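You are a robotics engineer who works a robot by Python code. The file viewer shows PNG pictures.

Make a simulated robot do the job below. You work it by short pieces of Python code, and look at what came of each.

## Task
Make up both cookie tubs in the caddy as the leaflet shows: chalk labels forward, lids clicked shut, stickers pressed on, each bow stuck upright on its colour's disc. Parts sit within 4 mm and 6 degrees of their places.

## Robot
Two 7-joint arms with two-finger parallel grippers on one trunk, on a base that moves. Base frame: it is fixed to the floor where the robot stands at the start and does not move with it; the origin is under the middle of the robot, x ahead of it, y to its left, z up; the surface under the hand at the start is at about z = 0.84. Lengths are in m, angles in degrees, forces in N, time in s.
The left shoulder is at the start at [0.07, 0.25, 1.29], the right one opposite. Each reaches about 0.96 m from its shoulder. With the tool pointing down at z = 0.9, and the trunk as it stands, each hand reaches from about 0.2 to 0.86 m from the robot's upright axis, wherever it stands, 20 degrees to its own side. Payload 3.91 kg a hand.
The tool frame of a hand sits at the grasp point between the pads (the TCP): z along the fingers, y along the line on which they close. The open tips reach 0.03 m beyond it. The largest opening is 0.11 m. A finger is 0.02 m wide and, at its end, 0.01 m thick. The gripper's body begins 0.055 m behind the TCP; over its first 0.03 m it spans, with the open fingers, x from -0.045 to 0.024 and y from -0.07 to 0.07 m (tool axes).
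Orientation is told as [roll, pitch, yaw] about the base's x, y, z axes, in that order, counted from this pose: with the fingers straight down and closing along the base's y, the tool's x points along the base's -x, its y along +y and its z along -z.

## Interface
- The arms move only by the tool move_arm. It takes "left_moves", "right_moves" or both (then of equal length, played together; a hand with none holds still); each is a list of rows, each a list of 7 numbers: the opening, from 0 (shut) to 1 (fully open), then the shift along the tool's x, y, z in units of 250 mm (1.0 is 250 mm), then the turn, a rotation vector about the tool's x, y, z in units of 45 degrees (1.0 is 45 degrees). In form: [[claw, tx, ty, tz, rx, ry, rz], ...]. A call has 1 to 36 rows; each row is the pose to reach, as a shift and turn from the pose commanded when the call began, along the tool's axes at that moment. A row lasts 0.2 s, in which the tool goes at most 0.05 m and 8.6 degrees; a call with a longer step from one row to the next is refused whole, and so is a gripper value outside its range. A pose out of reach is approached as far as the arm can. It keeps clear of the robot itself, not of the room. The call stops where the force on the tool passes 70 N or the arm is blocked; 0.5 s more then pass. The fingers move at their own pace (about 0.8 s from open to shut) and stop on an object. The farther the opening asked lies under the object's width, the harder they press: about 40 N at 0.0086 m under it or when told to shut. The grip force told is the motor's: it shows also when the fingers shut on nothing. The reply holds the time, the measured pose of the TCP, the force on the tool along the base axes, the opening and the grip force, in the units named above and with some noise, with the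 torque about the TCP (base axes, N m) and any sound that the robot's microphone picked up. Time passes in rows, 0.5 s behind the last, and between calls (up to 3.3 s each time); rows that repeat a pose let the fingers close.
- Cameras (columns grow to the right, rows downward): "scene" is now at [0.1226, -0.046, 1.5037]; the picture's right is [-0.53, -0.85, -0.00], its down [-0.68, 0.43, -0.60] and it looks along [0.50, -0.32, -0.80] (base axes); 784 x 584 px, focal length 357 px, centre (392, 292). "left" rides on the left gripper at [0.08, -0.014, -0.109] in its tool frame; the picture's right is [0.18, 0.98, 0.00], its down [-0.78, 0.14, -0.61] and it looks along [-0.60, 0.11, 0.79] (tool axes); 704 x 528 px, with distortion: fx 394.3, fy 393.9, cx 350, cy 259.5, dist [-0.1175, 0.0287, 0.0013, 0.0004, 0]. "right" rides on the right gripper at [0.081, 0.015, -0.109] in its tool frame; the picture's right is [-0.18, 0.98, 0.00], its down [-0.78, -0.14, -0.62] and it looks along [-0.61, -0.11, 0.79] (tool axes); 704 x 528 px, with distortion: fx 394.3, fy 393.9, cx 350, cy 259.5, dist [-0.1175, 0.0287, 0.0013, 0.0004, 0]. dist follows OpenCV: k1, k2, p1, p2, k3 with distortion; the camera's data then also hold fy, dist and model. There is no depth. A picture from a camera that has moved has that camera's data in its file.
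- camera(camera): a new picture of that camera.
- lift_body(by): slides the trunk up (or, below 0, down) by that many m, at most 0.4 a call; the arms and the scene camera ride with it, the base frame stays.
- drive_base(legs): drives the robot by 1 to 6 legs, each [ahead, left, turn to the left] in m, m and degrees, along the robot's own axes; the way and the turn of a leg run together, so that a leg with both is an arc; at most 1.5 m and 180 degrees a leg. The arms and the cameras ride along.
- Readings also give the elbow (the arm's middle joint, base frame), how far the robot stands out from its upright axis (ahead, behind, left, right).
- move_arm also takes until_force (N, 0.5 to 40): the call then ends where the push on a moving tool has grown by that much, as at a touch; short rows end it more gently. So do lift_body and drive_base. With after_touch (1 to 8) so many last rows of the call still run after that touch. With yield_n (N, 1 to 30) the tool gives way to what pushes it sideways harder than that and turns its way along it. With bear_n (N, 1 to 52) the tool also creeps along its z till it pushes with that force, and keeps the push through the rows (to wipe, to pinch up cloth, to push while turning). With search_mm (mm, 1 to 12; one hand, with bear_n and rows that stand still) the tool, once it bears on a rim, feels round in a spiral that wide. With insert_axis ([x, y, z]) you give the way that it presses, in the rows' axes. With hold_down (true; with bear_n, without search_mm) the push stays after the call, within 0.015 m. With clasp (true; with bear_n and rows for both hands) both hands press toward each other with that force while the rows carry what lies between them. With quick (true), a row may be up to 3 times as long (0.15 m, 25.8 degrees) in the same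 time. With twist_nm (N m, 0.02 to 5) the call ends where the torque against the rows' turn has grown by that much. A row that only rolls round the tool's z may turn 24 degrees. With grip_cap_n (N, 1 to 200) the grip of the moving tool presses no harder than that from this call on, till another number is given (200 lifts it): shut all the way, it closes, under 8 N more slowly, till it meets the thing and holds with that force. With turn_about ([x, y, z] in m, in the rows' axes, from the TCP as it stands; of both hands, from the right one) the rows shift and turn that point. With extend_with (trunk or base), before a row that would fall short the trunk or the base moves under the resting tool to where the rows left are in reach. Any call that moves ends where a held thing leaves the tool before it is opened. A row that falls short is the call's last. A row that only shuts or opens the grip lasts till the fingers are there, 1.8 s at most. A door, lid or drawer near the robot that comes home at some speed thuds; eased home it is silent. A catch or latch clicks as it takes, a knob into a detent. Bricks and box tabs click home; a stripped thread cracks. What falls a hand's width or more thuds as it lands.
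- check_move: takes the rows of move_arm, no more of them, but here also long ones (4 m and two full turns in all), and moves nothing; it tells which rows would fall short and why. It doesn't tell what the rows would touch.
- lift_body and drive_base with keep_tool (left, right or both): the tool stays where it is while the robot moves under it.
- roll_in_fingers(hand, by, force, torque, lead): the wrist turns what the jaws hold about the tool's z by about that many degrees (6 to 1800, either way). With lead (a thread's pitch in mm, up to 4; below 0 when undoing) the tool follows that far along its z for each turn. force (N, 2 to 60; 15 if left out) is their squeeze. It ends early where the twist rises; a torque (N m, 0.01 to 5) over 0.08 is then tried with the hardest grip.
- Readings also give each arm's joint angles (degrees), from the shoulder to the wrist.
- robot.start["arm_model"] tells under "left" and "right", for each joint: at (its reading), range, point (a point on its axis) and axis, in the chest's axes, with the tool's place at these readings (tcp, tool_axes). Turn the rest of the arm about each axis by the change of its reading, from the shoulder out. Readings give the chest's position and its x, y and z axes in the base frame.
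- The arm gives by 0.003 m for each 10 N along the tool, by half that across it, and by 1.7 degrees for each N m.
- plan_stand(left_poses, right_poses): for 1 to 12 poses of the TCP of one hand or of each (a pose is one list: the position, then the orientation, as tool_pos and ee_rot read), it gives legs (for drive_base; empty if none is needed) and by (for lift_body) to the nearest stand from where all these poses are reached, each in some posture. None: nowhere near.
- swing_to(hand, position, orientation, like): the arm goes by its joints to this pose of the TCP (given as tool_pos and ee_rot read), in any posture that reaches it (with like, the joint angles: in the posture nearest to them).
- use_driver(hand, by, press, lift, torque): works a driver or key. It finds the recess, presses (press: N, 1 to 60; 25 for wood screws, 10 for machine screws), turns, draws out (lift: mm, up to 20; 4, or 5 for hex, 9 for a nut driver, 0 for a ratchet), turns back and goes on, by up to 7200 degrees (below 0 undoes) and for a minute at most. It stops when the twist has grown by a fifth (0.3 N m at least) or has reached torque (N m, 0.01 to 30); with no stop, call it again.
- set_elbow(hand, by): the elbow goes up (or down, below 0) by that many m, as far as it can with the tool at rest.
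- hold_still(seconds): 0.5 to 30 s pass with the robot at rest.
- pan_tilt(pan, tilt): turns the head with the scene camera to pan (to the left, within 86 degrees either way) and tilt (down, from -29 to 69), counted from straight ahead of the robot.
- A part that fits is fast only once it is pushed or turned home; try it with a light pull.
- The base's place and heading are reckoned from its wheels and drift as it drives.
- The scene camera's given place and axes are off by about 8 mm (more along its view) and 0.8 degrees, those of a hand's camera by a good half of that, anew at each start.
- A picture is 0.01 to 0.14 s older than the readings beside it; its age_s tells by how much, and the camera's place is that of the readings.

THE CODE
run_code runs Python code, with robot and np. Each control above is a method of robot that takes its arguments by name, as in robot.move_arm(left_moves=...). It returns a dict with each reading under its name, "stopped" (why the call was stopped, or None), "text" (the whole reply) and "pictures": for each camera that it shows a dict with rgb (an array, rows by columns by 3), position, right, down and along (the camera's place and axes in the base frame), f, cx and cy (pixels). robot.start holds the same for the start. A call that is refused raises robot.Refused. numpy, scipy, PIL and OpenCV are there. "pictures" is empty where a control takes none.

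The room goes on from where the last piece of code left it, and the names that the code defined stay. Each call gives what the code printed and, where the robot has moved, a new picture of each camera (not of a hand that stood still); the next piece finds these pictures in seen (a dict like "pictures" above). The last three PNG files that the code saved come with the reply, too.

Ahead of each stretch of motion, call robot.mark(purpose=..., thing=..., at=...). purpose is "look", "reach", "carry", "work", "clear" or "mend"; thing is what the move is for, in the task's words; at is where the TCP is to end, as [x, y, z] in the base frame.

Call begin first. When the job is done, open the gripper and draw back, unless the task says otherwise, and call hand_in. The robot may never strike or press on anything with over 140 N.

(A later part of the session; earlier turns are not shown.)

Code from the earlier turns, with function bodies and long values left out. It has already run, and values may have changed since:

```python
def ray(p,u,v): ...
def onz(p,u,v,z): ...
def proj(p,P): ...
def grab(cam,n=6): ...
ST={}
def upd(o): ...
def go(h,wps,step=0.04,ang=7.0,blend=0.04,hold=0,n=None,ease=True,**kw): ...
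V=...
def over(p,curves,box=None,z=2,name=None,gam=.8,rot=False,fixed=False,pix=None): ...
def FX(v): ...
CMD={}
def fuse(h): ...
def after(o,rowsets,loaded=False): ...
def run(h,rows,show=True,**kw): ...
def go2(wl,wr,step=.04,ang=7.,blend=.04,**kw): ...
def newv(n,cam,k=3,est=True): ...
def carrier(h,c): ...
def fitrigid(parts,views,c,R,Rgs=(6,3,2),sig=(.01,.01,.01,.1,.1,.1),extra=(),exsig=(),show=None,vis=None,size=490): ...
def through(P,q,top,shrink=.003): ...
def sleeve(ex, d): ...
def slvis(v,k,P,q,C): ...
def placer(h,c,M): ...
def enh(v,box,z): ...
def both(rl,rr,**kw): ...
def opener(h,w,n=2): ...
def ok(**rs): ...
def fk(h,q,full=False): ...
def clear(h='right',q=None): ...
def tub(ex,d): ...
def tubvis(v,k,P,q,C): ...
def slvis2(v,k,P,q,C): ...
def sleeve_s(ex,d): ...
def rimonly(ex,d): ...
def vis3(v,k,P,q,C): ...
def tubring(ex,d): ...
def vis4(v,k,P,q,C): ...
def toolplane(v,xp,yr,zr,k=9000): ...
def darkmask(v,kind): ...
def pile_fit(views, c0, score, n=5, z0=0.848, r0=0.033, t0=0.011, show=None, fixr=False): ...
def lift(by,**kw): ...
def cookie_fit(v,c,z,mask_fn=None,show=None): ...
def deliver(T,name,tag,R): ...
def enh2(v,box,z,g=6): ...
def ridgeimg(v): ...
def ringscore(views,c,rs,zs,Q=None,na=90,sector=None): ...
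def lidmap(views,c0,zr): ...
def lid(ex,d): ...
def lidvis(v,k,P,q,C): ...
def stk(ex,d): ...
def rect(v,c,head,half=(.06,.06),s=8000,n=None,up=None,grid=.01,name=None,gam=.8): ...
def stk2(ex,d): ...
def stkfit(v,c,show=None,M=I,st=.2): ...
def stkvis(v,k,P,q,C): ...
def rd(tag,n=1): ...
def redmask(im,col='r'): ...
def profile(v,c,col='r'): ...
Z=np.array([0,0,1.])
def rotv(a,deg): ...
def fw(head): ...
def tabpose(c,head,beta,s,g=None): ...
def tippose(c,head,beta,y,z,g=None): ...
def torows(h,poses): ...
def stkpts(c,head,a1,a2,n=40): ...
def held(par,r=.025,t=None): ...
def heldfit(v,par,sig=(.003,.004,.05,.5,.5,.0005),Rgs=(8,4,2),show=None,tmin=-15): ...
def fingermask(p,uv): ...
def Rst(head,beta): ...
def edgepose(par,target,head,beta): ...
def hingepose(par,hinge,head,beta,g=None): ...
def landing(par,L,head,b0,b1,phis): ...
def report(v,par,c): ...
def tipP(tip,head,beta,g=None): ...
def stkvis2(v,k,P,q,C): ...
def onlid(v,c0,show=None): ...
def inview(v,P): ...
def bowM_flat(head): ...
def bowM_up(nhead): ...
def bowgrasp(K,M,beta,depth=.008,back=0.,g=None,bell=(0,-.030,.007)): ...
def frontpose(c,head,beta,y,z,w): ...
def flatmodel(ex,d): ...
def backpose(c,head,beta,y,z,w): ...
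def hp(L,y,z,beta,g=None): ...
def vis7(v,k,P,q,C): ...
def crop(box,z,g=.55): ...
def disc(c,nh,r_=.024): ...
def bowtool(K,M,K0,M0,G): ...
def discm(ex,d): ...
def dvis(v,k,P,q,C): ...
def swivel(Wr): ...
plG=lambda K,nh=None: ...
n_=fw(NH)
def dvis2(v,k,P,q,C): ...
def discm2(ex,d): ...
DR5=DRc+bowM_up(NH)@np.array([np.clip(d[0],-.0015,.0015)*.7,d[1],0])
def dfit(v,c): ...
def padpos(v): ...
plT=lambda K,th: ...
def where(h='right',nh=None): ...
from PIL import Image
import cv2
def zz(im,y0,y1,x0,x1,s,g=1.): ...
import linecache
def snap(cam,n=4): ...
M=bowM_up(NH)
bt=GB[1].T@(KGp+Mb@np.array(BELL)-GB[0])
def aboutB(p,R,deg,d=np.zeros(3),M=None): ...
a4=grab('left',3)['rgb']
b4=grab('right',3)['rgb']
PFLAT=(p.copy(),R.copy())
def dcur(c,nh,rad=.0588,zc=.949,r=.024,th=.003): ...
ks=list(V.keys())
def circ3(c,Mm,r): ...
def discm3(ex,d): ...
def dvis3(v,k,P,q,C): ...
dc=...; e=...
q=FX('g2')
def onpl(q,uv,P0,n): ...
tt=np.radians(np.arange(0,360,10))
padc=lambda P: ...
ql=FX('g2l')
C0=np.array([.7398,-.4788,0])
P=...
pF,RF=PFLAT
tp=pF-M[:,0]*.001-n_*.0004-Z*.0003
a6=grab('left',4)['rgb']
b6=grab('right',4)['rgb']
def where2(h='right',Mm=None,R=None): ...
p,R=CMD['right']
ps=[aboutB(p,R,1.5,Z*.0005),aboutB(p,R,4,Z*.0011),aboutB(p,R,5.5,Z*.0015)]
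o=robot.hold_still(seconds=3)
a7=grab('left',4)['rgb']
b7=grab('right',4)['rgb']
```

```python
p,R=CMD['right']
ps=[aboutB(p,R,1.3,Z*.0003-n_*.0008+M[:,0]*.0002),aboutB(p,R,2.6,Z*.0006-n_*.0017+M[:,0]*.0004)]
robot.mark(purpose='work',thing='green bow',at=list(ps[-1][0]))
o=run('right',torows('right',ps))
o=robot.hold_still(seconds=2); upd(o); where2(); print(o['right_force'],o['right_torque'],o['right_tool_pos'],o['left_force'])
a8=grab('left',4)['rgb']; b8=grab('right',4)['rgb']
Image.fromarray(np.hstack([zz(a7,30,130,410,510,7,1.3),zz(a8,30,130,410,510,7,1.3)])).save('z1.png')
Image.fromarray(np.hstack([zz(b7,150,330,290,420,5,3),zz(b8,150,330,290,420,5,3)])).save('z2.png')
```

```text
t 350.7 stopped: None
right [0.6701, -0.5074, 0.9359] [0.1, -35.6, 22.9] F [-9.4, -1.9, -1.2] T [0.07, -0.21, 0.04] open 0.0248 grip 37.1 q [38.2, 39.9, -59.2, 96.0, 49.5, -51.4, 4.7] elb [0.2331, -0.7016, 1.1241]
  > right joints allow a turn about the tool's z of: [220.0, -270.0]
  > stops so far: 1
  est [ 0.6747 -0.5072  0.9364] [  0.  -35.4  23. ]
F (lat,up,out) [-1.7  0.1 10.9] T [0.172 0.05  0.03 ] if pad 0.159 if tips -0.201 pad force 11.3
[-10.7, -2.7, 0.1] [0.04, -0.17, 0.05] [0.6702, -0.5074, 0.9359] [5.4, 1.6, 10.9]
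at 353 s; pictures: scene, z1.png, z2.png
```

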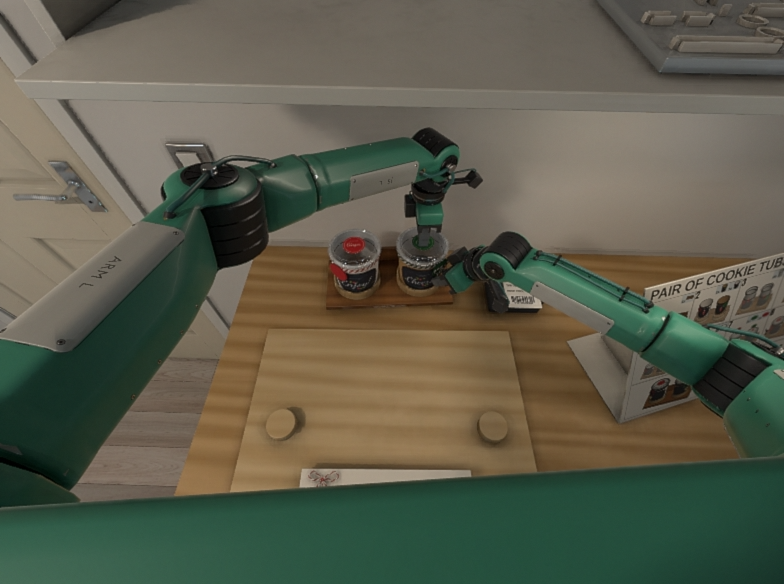

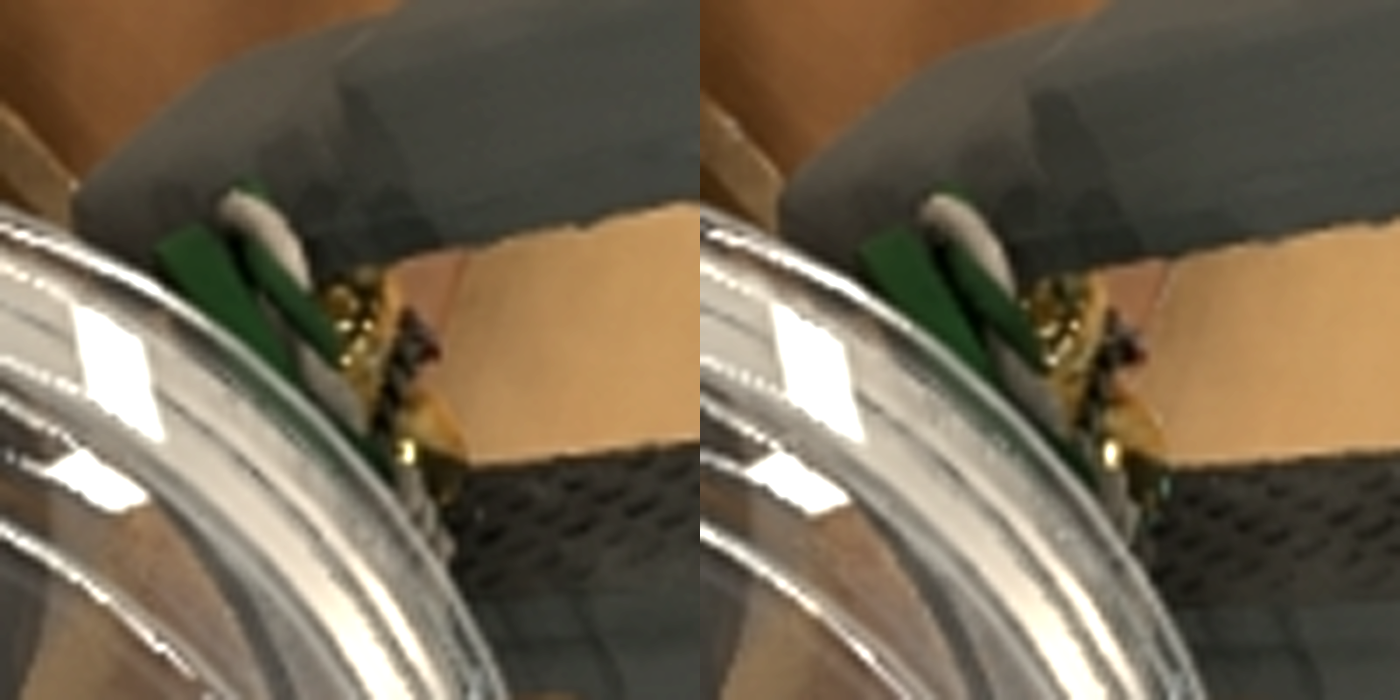

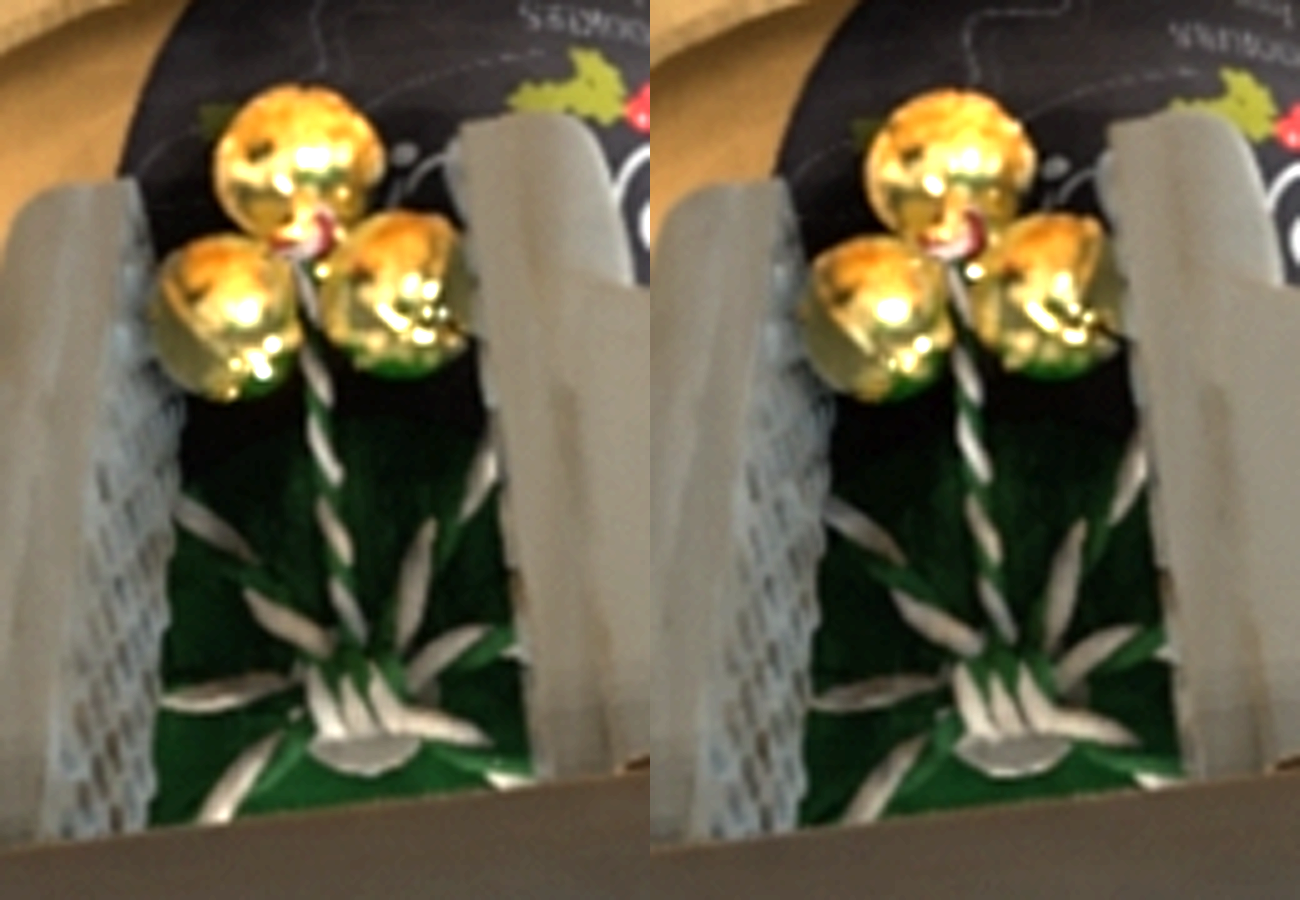

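```python
p,R=CMD['right']; PPRESS=(p.copy(),R.copy())
ps=[aboutB(p,R,-1.5,-Z*.0003+n_*.0012),aboutB(p,R,-3,-Z*.0007+n_*.003+M[:,0]*.0002),aboutB(p,R,-4,-Z*.001+n_*.0046+M[:,0]*.0003)]
robot.mark(purpose='work',thing='green bow',at=list(ps[-1][0]))
o=run('right',torows('right',ps))
o=robot.hold_still(seconds=1); upd(o); where2(); print(o['right_force'],o['right_torque'],o['right_tool_pos'],o['left_force'])
a9=grab('left',4)['rgb']; b9=grab('right',4)['rgb']
Image.fromarray(np.hstack([zz(a8,30,130,410,510,7,1.3),zz(a9,30,130,410,510,7,1.3)])).save('z1.png')
Image.fromarray(np.hstack([zz(b8,150,330,290,420,5,3),zz(b9,150,330,290,420,5,3)])).save('z2.png')
```

```text
t 353.7 stopped: None
right [0.6682, -0.5101, 0.9344] [0.3, -39.5, 22.7] F [0.1, 0.5, 0.0] T [0.0, 0.02, 0.0] open 0.0247 grip 37.8 q [36.0, 41.1, -58.1, 96.8, 48.7, -46.6, 4.4] elb [0.2168, -0.707, 1.1224]
  > right joints allow a turn about the tool's z of: [220.0, -290.0]
  > stops so far: 1
  est [ 0.6692 -0.5098  0.9344] [  0.1 -39.4  22.9]
F (lat,up,out) [0.4 0.6 0.5] T [ 0.001 -0.04   0.022] if pad 0.02 if tips 0.007 pad force -0.2
[-0.3, -0.6, 0.6] [-0.02, -0.01, -0.04] [0.6687, -0.5103, 0.9346] [1.0, 1.7, 9.8]
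at 355 s; pictures: scene, right, z1.png, z2.png
```

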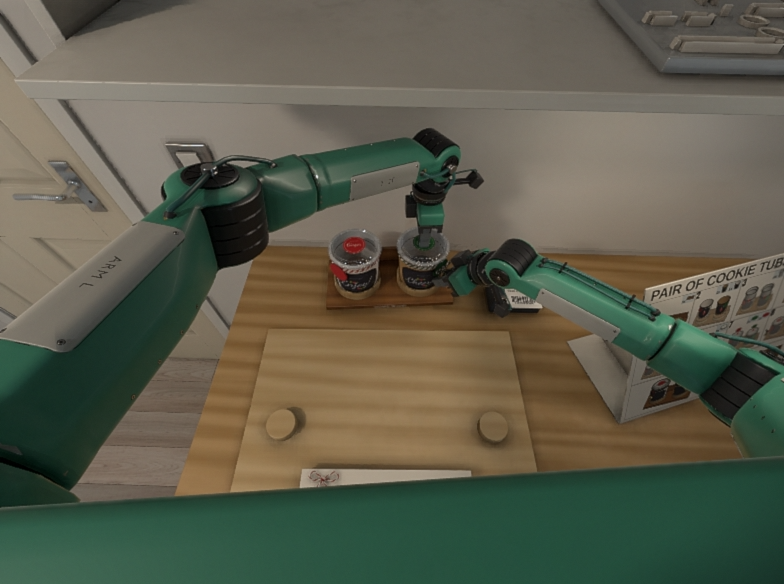

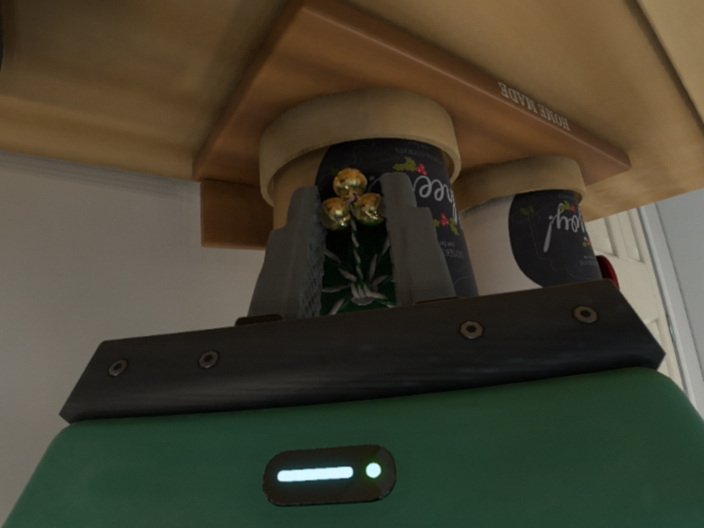

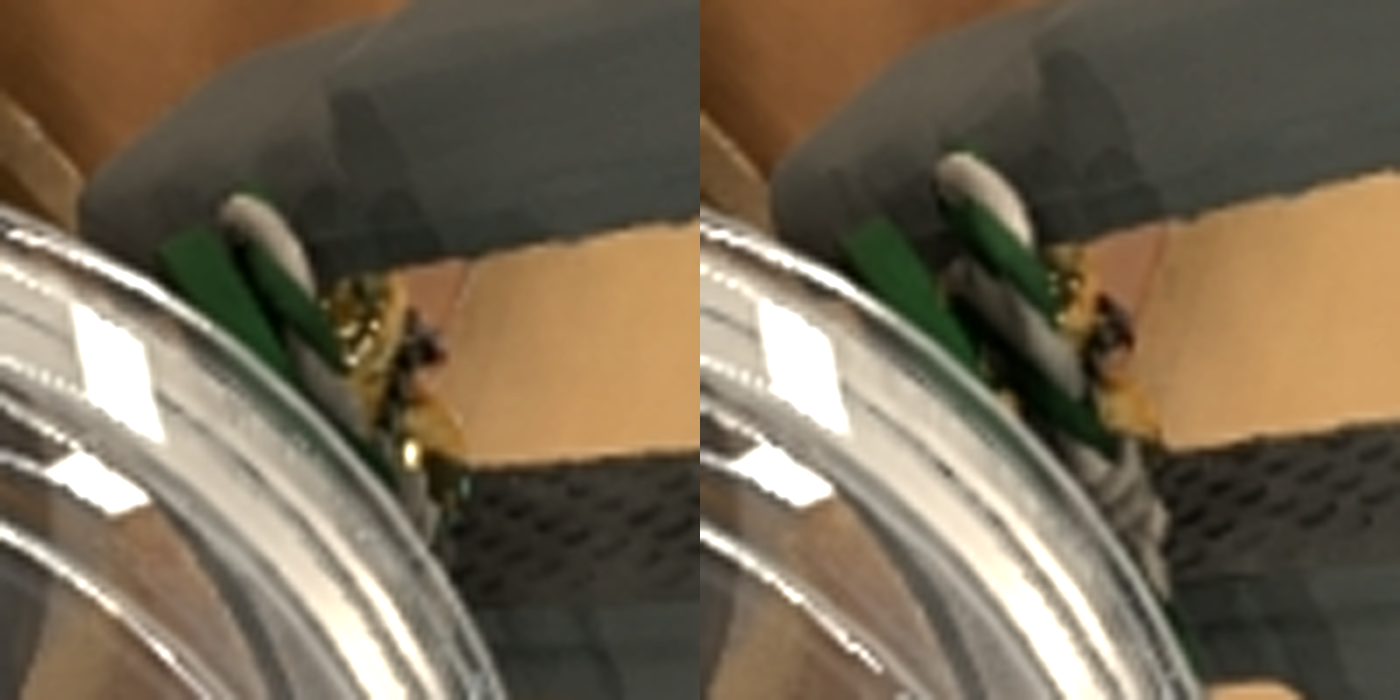

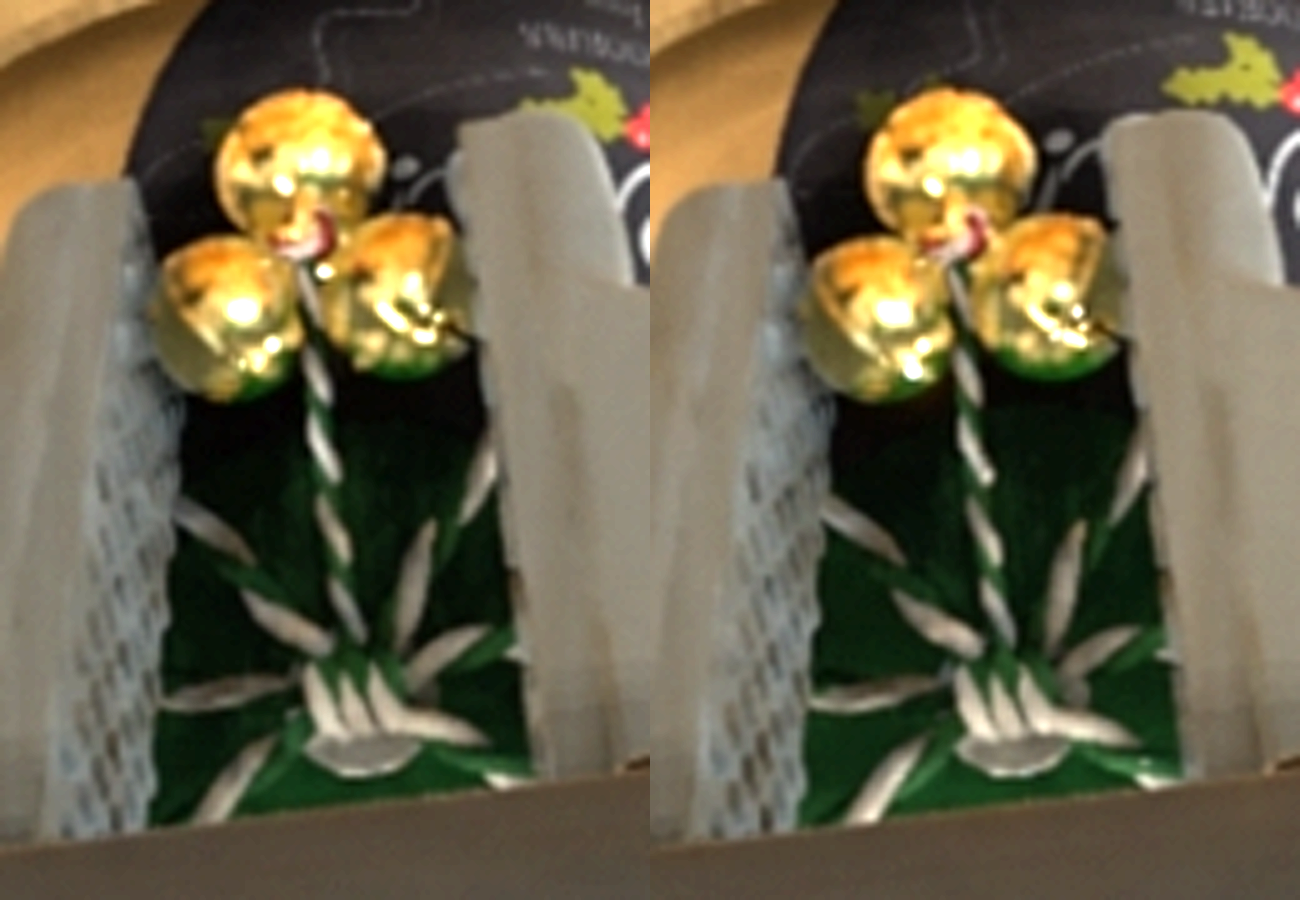

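```python
Image.fromarray(np.hstack([zz(a8,0,260,330,704,2.5,1.2),zz(a9,0,260,330,704,2.5,1.2)])).save('z1.png')
import os,glob
print(sorted(glob.glob('*.png')))
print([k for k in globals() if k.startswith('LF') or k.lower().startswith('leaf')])
print(ks[:60])
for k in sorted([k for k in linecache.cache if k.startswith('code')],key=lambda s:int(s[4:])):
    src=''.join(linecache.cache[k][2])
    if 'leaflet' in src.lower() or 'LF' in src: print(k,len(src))
```

```text
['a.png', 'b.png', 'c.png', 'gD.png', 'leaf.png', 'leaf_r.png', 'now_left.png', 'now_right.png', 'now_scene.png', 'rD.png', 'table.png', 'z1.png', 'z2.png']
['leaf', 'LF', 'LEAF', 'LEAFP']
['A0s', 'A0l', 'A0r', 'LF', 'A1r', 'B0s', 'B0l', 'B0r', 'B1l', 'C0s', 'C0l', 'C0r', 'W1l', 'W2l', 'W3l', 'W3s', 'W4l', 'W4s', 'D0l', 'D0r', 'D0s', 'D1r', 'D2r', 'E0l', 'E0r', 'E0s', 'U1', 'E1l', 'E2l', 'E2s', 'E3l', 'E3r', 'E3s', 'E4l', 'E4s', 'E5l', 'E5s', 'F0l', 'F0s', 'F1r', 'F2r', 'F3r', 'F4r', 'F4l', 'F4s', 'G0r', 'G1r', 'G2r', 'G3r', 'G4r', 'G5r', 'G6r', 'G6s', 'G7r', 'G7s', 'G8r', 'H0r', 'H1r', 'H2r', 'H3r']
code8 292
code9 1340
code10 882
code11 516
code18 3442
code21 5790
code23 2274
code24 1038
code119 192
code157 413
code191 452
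at 355 s; pictures: z1.png
```

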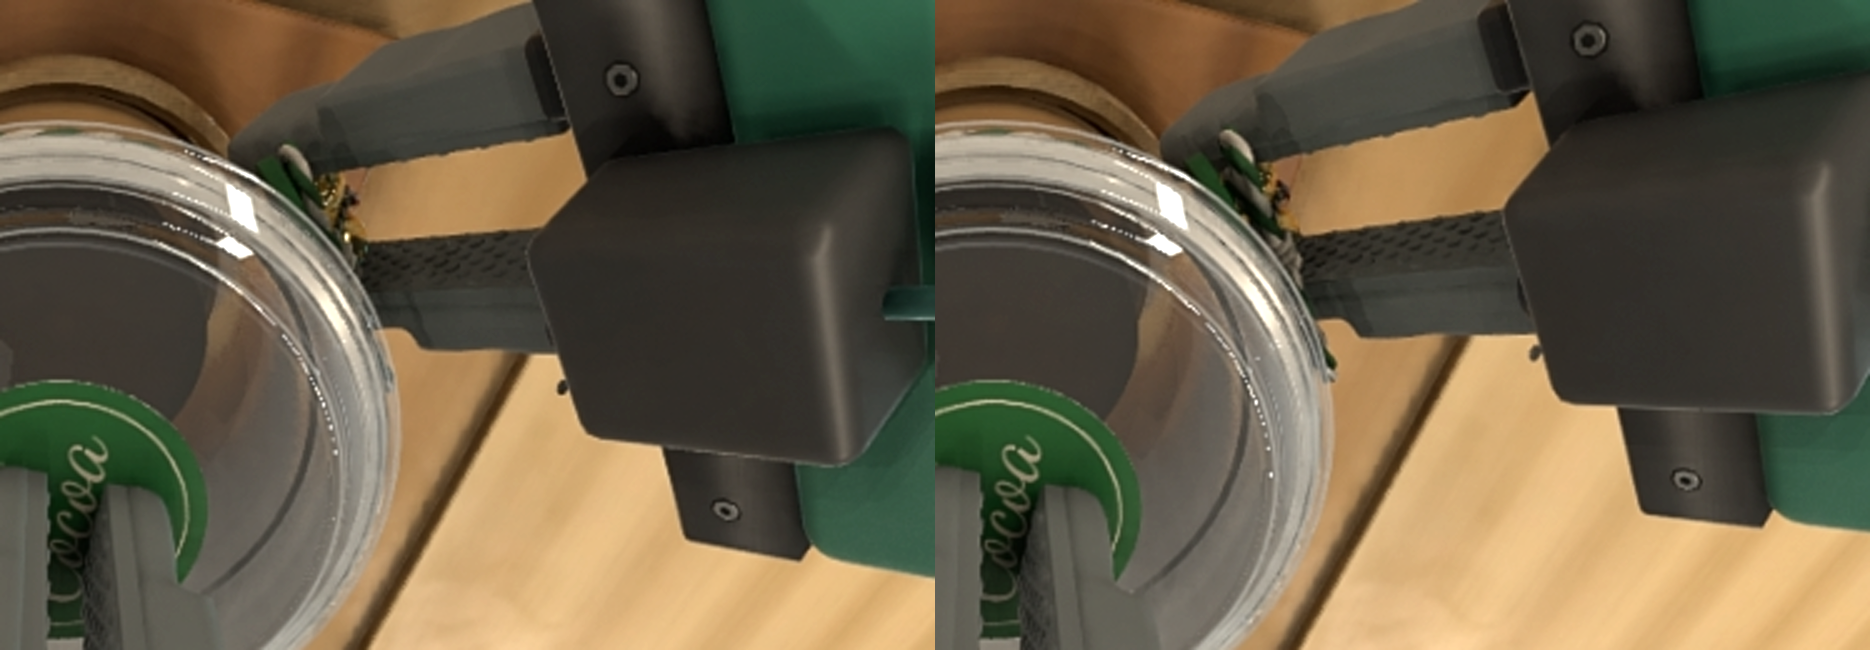

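View leaf_r.png

```text
The path leaf_r.png is not an absolute path, it should start with `/`. Maybe you meant /leaf_r.png?
```

```python
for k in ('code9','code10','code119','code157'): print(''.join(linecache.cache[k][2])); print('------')
print(os.getcwd())
for n in ('leaf.png','leaf_r.png','gD.png','rD.png'): print(n,Image.open(n).size)
Image.open('leaf_r.png').save('z1.png'); Image.open('leaf.png').save('z2.png')
```

```text
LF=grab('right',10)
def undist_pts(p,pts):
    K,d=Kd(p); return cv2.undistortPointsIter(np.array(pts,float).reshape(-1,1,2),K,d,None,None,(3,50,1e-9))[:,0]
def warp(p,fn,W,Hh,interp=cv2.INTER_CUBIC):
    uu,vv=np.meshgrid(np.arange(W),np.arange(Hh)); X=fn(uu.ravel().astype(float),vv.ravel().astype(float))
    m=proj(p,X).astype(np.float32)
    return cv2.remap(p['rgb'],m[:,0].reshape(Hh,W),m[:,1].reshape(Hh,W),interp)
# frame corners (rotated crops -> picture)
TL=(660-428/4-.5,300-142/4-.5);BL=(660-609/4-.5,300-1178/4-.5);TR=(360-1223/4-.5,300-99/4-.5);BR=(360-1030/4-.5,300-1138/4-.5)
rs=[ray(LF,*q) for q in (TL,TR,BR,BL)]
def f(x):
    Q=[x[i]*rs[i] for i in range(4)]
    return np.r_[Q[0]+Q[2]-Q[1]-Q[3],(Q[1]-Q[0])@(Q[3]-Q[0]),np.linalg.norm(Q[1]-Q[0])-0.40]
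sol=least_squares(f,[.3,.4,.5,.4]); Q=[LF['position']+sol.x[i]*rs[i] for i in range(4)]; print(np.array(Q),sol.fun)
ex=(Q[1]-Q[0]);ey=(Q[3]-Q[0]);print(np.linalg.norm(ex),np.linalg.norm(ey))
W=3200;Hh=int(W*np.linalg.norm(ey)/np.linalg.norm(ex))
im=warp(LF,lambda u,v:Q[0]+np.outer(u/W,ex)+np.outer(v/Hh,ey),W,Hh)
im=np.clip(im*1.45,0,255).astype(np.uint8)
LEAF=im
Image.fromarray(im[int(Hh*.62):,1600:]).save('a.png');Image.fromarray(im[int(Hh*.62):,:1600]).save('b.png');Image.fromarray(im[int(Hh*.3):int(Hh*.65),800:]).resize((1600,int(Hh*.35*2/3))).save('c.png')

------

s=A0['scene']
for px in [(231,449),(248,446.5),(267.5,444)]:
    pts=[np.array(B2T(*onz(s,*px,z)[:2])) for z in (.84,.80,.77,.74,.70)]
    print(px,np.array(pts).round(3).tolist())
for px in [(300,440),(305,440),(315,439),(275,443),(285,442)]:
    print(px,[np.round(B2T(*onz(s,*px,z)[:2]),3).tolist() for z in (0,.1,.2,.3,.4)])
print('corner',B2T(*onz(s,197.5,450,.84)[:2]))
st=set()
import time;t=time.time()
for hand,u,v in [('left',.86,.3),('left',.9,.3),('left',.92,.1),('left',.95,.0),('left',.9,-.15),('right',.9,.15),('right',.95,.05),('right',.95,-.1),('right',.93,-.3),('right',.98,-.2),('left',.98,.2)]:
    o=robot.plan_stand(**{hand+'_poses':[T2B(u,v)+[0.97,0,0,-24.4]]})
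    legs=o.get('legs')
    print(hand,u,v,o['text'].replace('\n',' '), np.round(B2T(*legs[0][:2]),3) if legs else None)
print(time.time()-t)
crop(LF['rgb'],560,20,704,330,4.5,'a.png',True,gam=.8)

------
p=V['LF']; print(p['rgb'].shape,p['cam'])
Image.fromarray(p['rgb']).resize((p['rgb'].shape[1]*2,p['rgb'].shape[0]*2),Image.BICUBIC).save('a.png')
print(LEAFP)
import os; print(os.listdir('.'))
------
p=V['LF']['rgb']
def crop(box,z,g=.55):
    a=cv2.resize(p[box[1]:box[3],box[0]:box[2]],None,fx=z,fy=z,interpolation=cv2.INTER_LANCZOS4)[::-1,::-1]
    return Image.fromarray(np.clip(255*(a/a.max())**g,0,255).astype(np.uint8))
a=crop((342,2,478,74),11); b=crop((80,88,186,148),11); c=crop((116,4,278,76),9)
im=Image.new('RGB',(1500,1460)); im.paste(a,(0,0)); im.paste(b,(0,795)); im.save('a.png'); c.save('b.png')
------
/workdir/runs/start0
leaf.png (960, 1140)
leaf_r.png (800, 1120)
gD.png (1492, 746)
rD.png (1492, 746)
at 355 s; pictures: z1.png, z2.png
```

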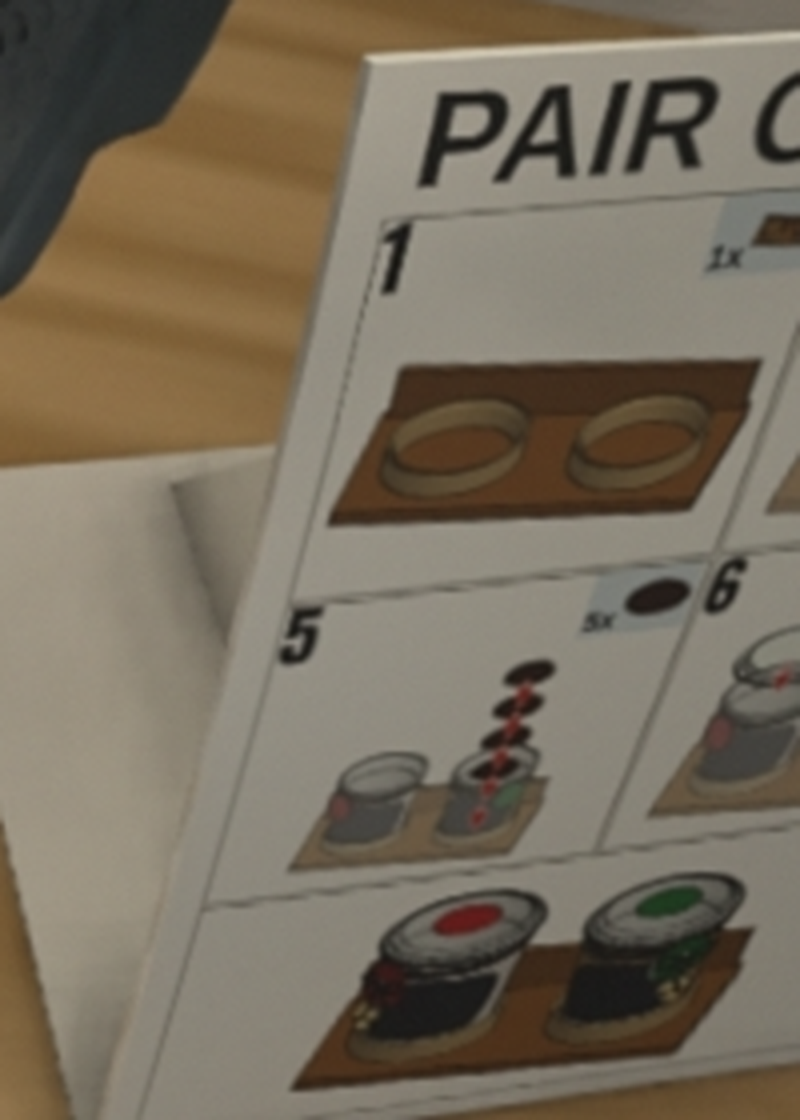

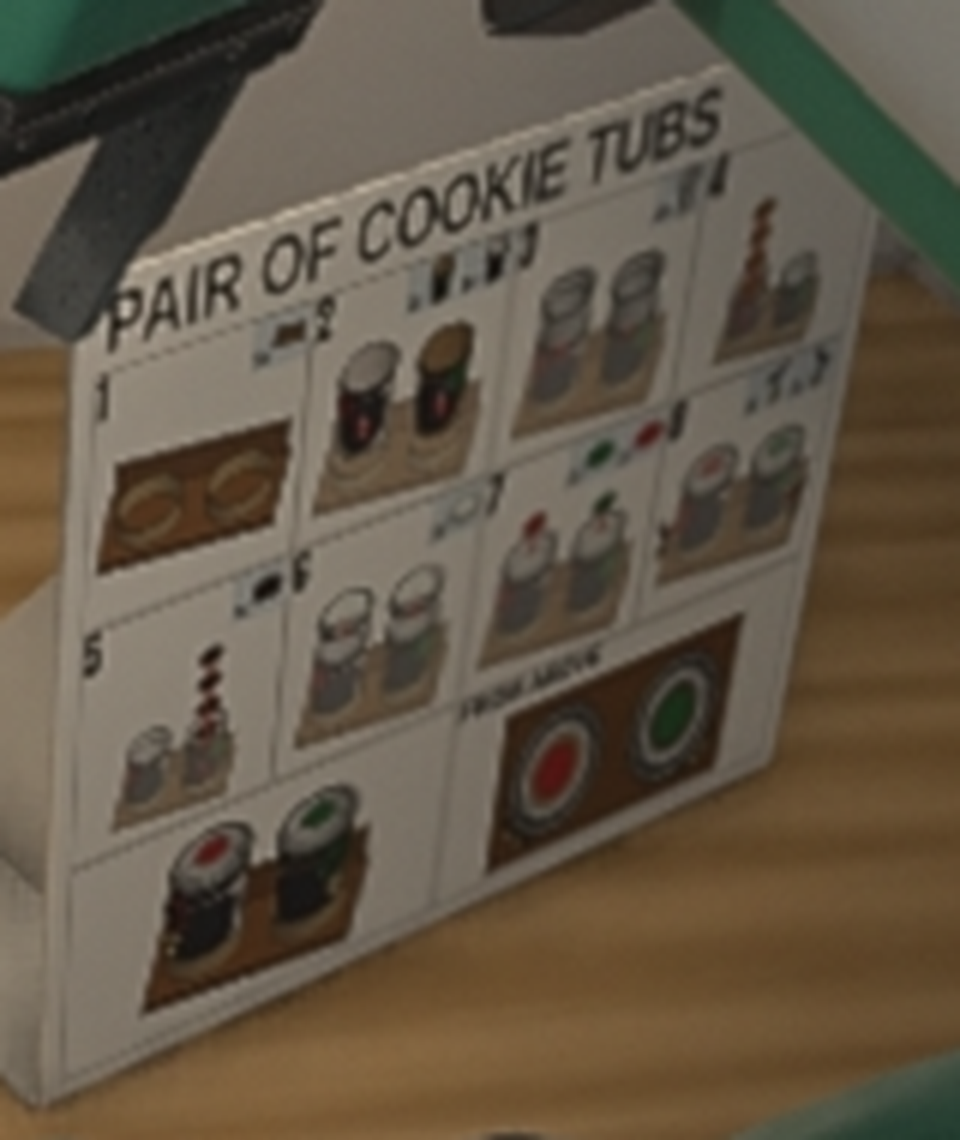

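```python
p=V['LF']['rgb']
def cropL(box,z,g=.55):
    a=cv2.resize(p[box[1]:box[3],box[0]:box[2]],None,fx=z,fy=z,interpolation=cv2.INTER_LANCZOS4)[::-1,::-1]
    return Image.fromarray(np.clip(255*(a/a.max())**g,0,255).astype(np.uint8))
cropL((342,2,478,74),12).save('z1.png'); cropL((80,88,186,160),13).save('z2.png')
Image.fromarray(p[::-1,::-1]).resize((1408,1056)).save('z3.png')
```

```text
at 355 s; pictures: z1.png, z2.png, z3.png
```

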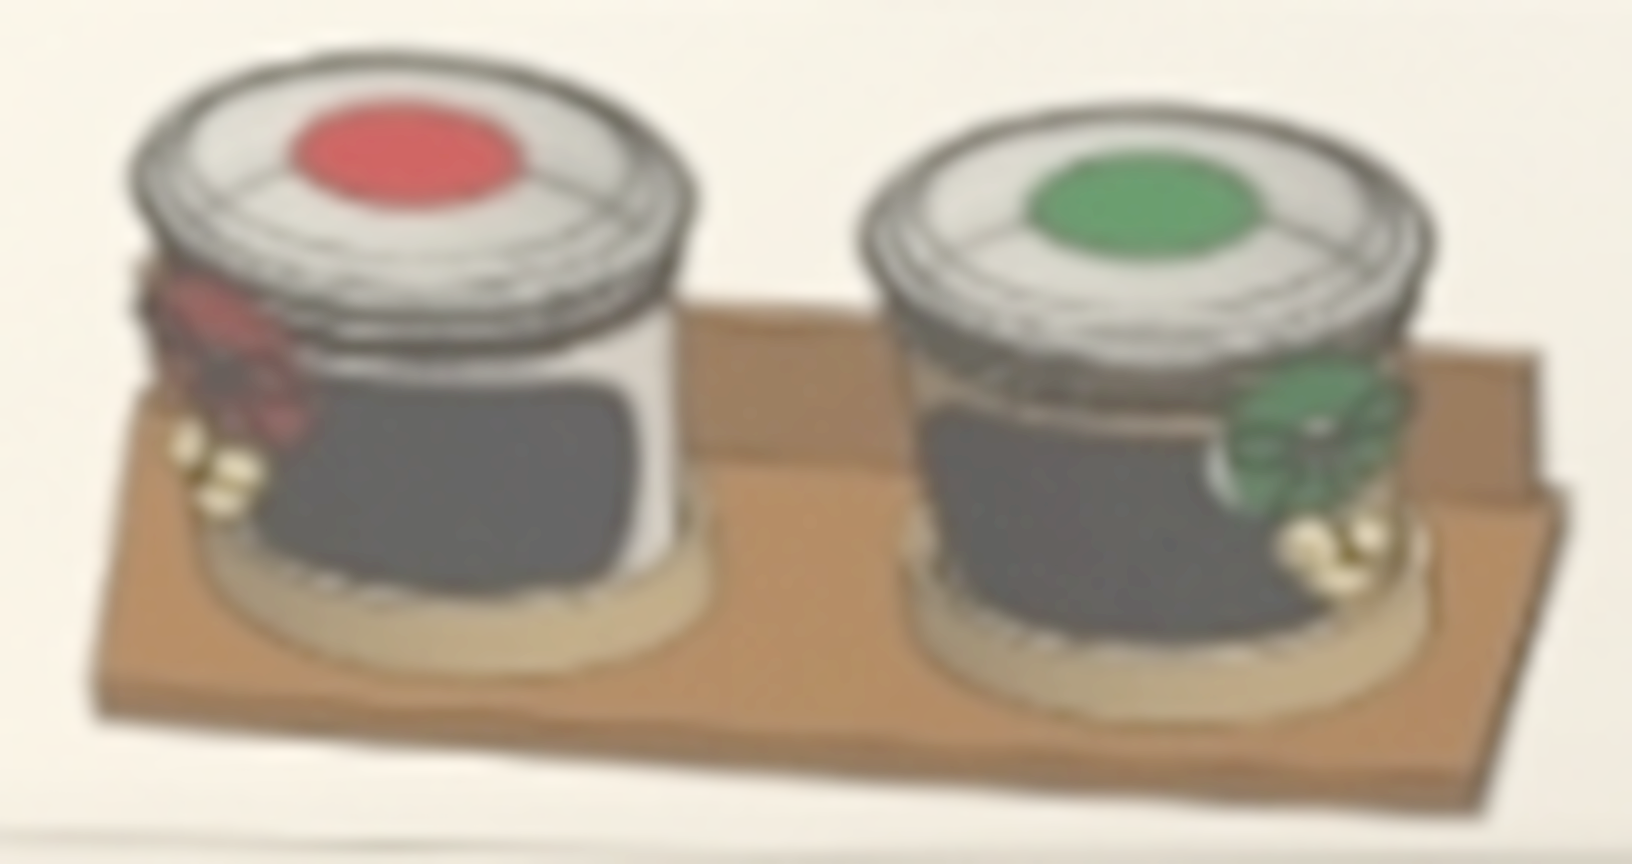

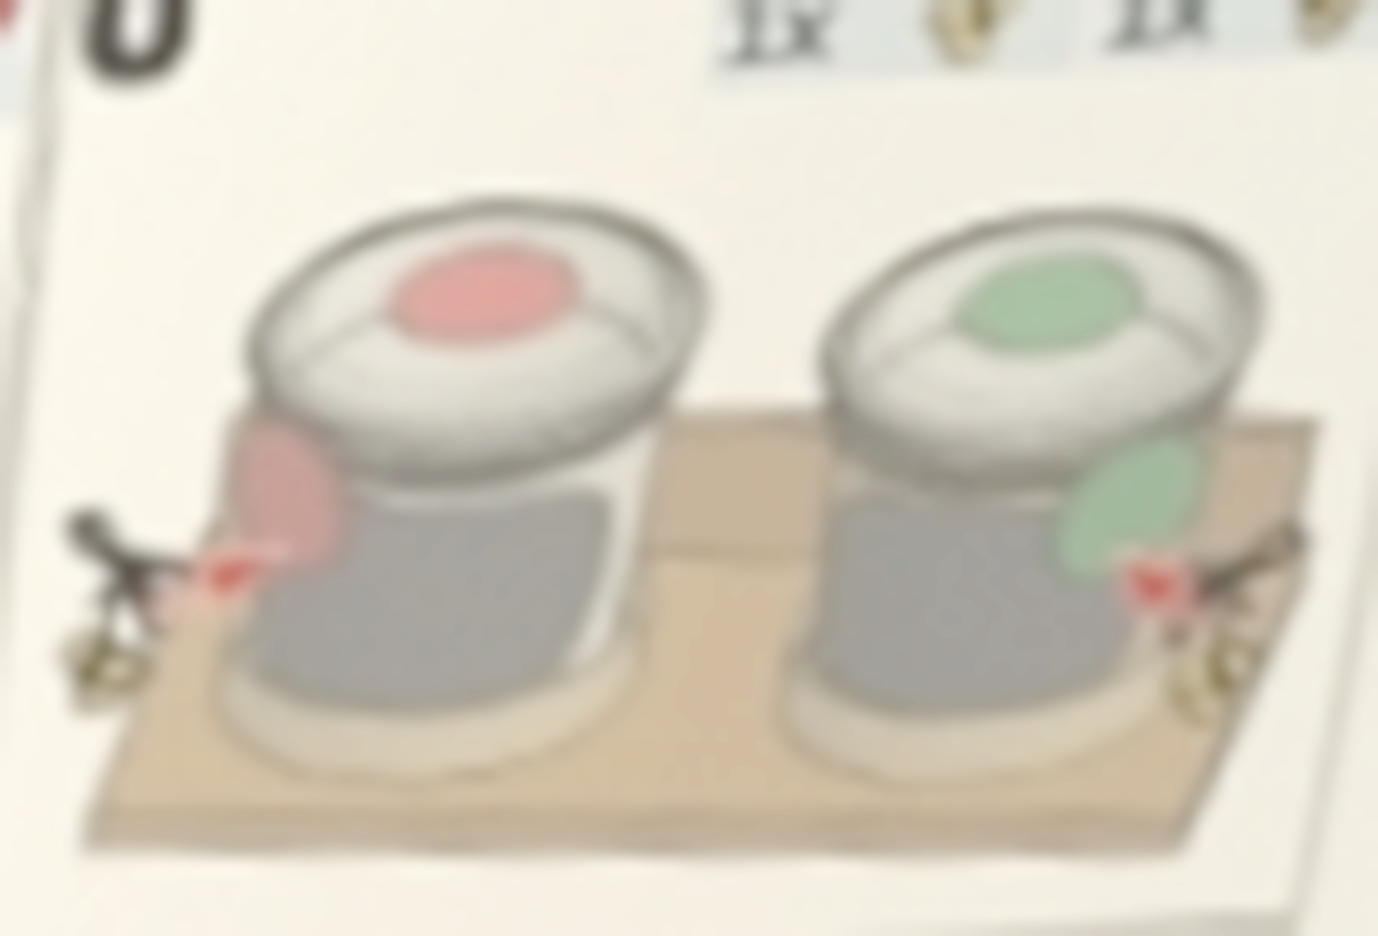

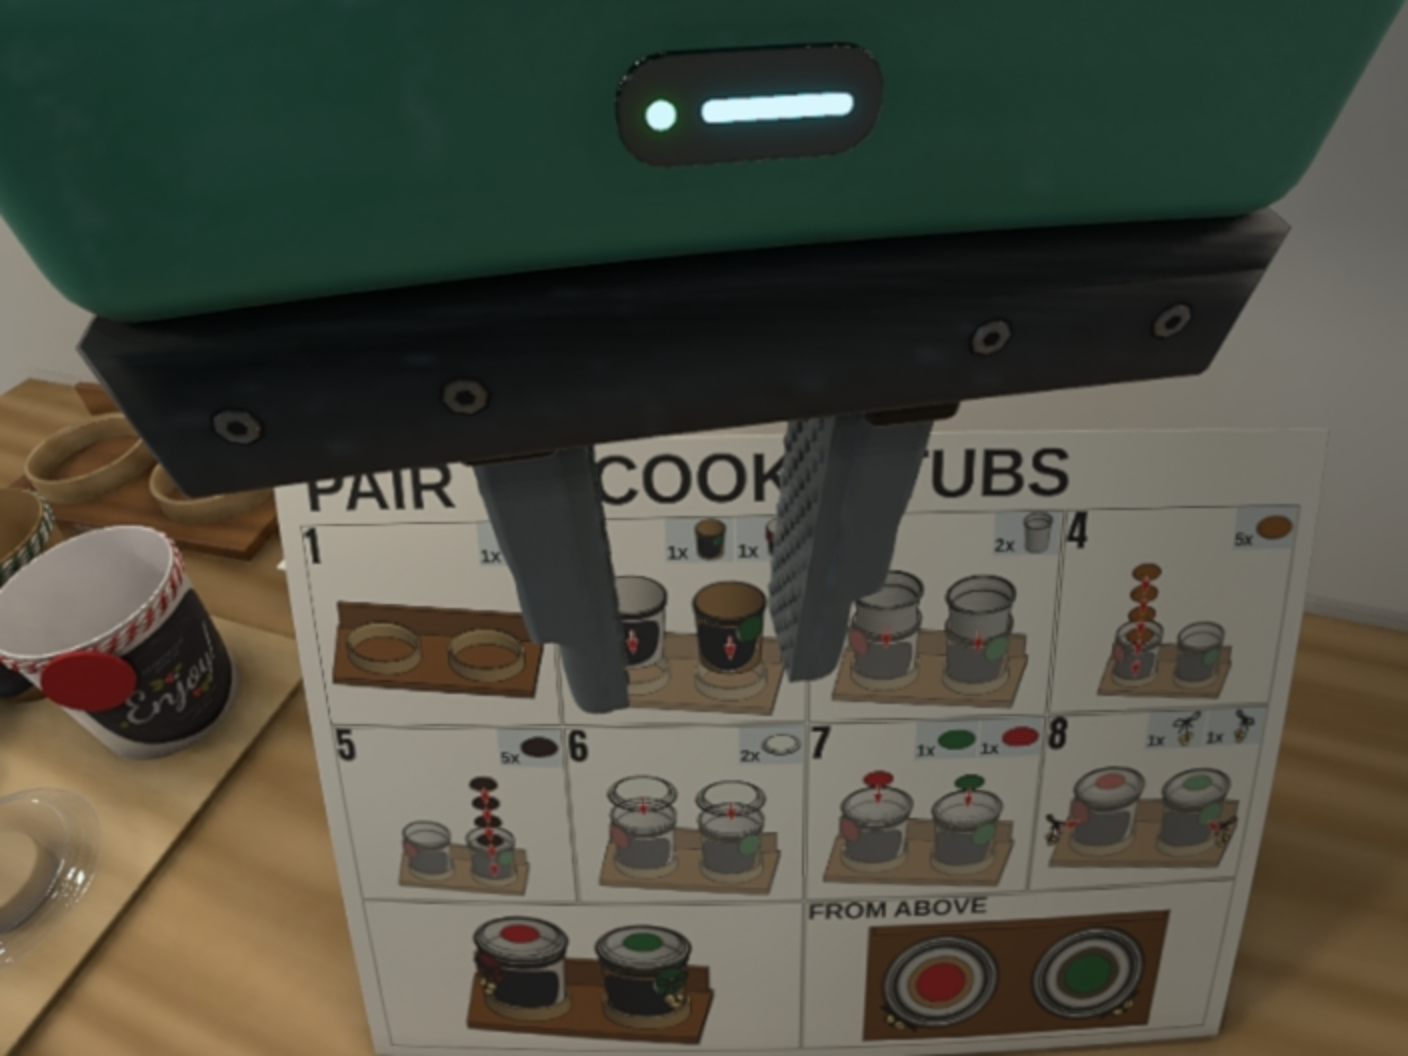

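```python
pP,RP=PPRESS
B6=(pF-M[:,0]*.001-n_*.0004-Z*.0003)+RF@bt      # bells as commanded in the centred, flat press
print('bells a6',((B6-DR5)@M*1000).round(1),'a8',((pP+RP@bt-DR5)@M*1000).round(1))
BT=B6+Z*.0002
atB=lambda B,R:(B-R@bt,R,None)
w=atB(BT+n_*.026,RP)
robot.mark(purpose='mend',thing='green bow',at=list(w[0]))
o=go('right',[w],n=4,hold=1)
newv('g3','right',5,True); newv('g3l','left',6,True)
dc,_,e=fitrigid(discm3,['g3'],DR5,M,extra=[.0236],exsig=[.0002],sig=(.001,.001,.004,1e-3,1e-3,1e-3),Rgs=(5,3,2),vis=dvis3)
Image.fromarray(zz(V['g3l']['rgb'],0,160,400,580,7,1.3)).save('z1.png')
over(V['g3'],[circ3(dc,M,e[0]),padc(dc+n_*.0235),padc(dc+n_*.0235+M[:,0]*.0025)],box=(310,225,410,320),z=11,gam=.55,name='z2.png')
```

```text
bells a6 [ -1.2 -31.4   4.5] a8 [ -0.8 -29.3   2.8]
t 355.8 stopped: None
right [0.6484, -0.5172, 0.9353] [0.5, -35.6, 22.7] F [0.8, 0.2, 0.4] T [0.01, 0.01, 0.01] open 0.0247 grip 37.7 q [36.2, 43.1, -58.5, 99.2, 49.5, -50.6, 5.3] elb [0.2063, -0.7142, 1.1271]
  > right joints allow a turn about the tool's z of: [220.0, -270.0]
  > stops so far: 1
  est [ 0.6489 -0.5175  0.9347] [  0.1 -35.4  22.9]
c [ 0.6885 -0.5008  0.9479] axis [-0.9205 -0.3907 -0.    ] heading -67.0 ex [0.0236] sd mm/deg [0.9 0.4 0.4] [0.1 0.1 0.1] [0.2] cost 0.7 [('g3', 0, 21)]
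at 356 s; pictures: scene, right, z1.png, z2.png
```

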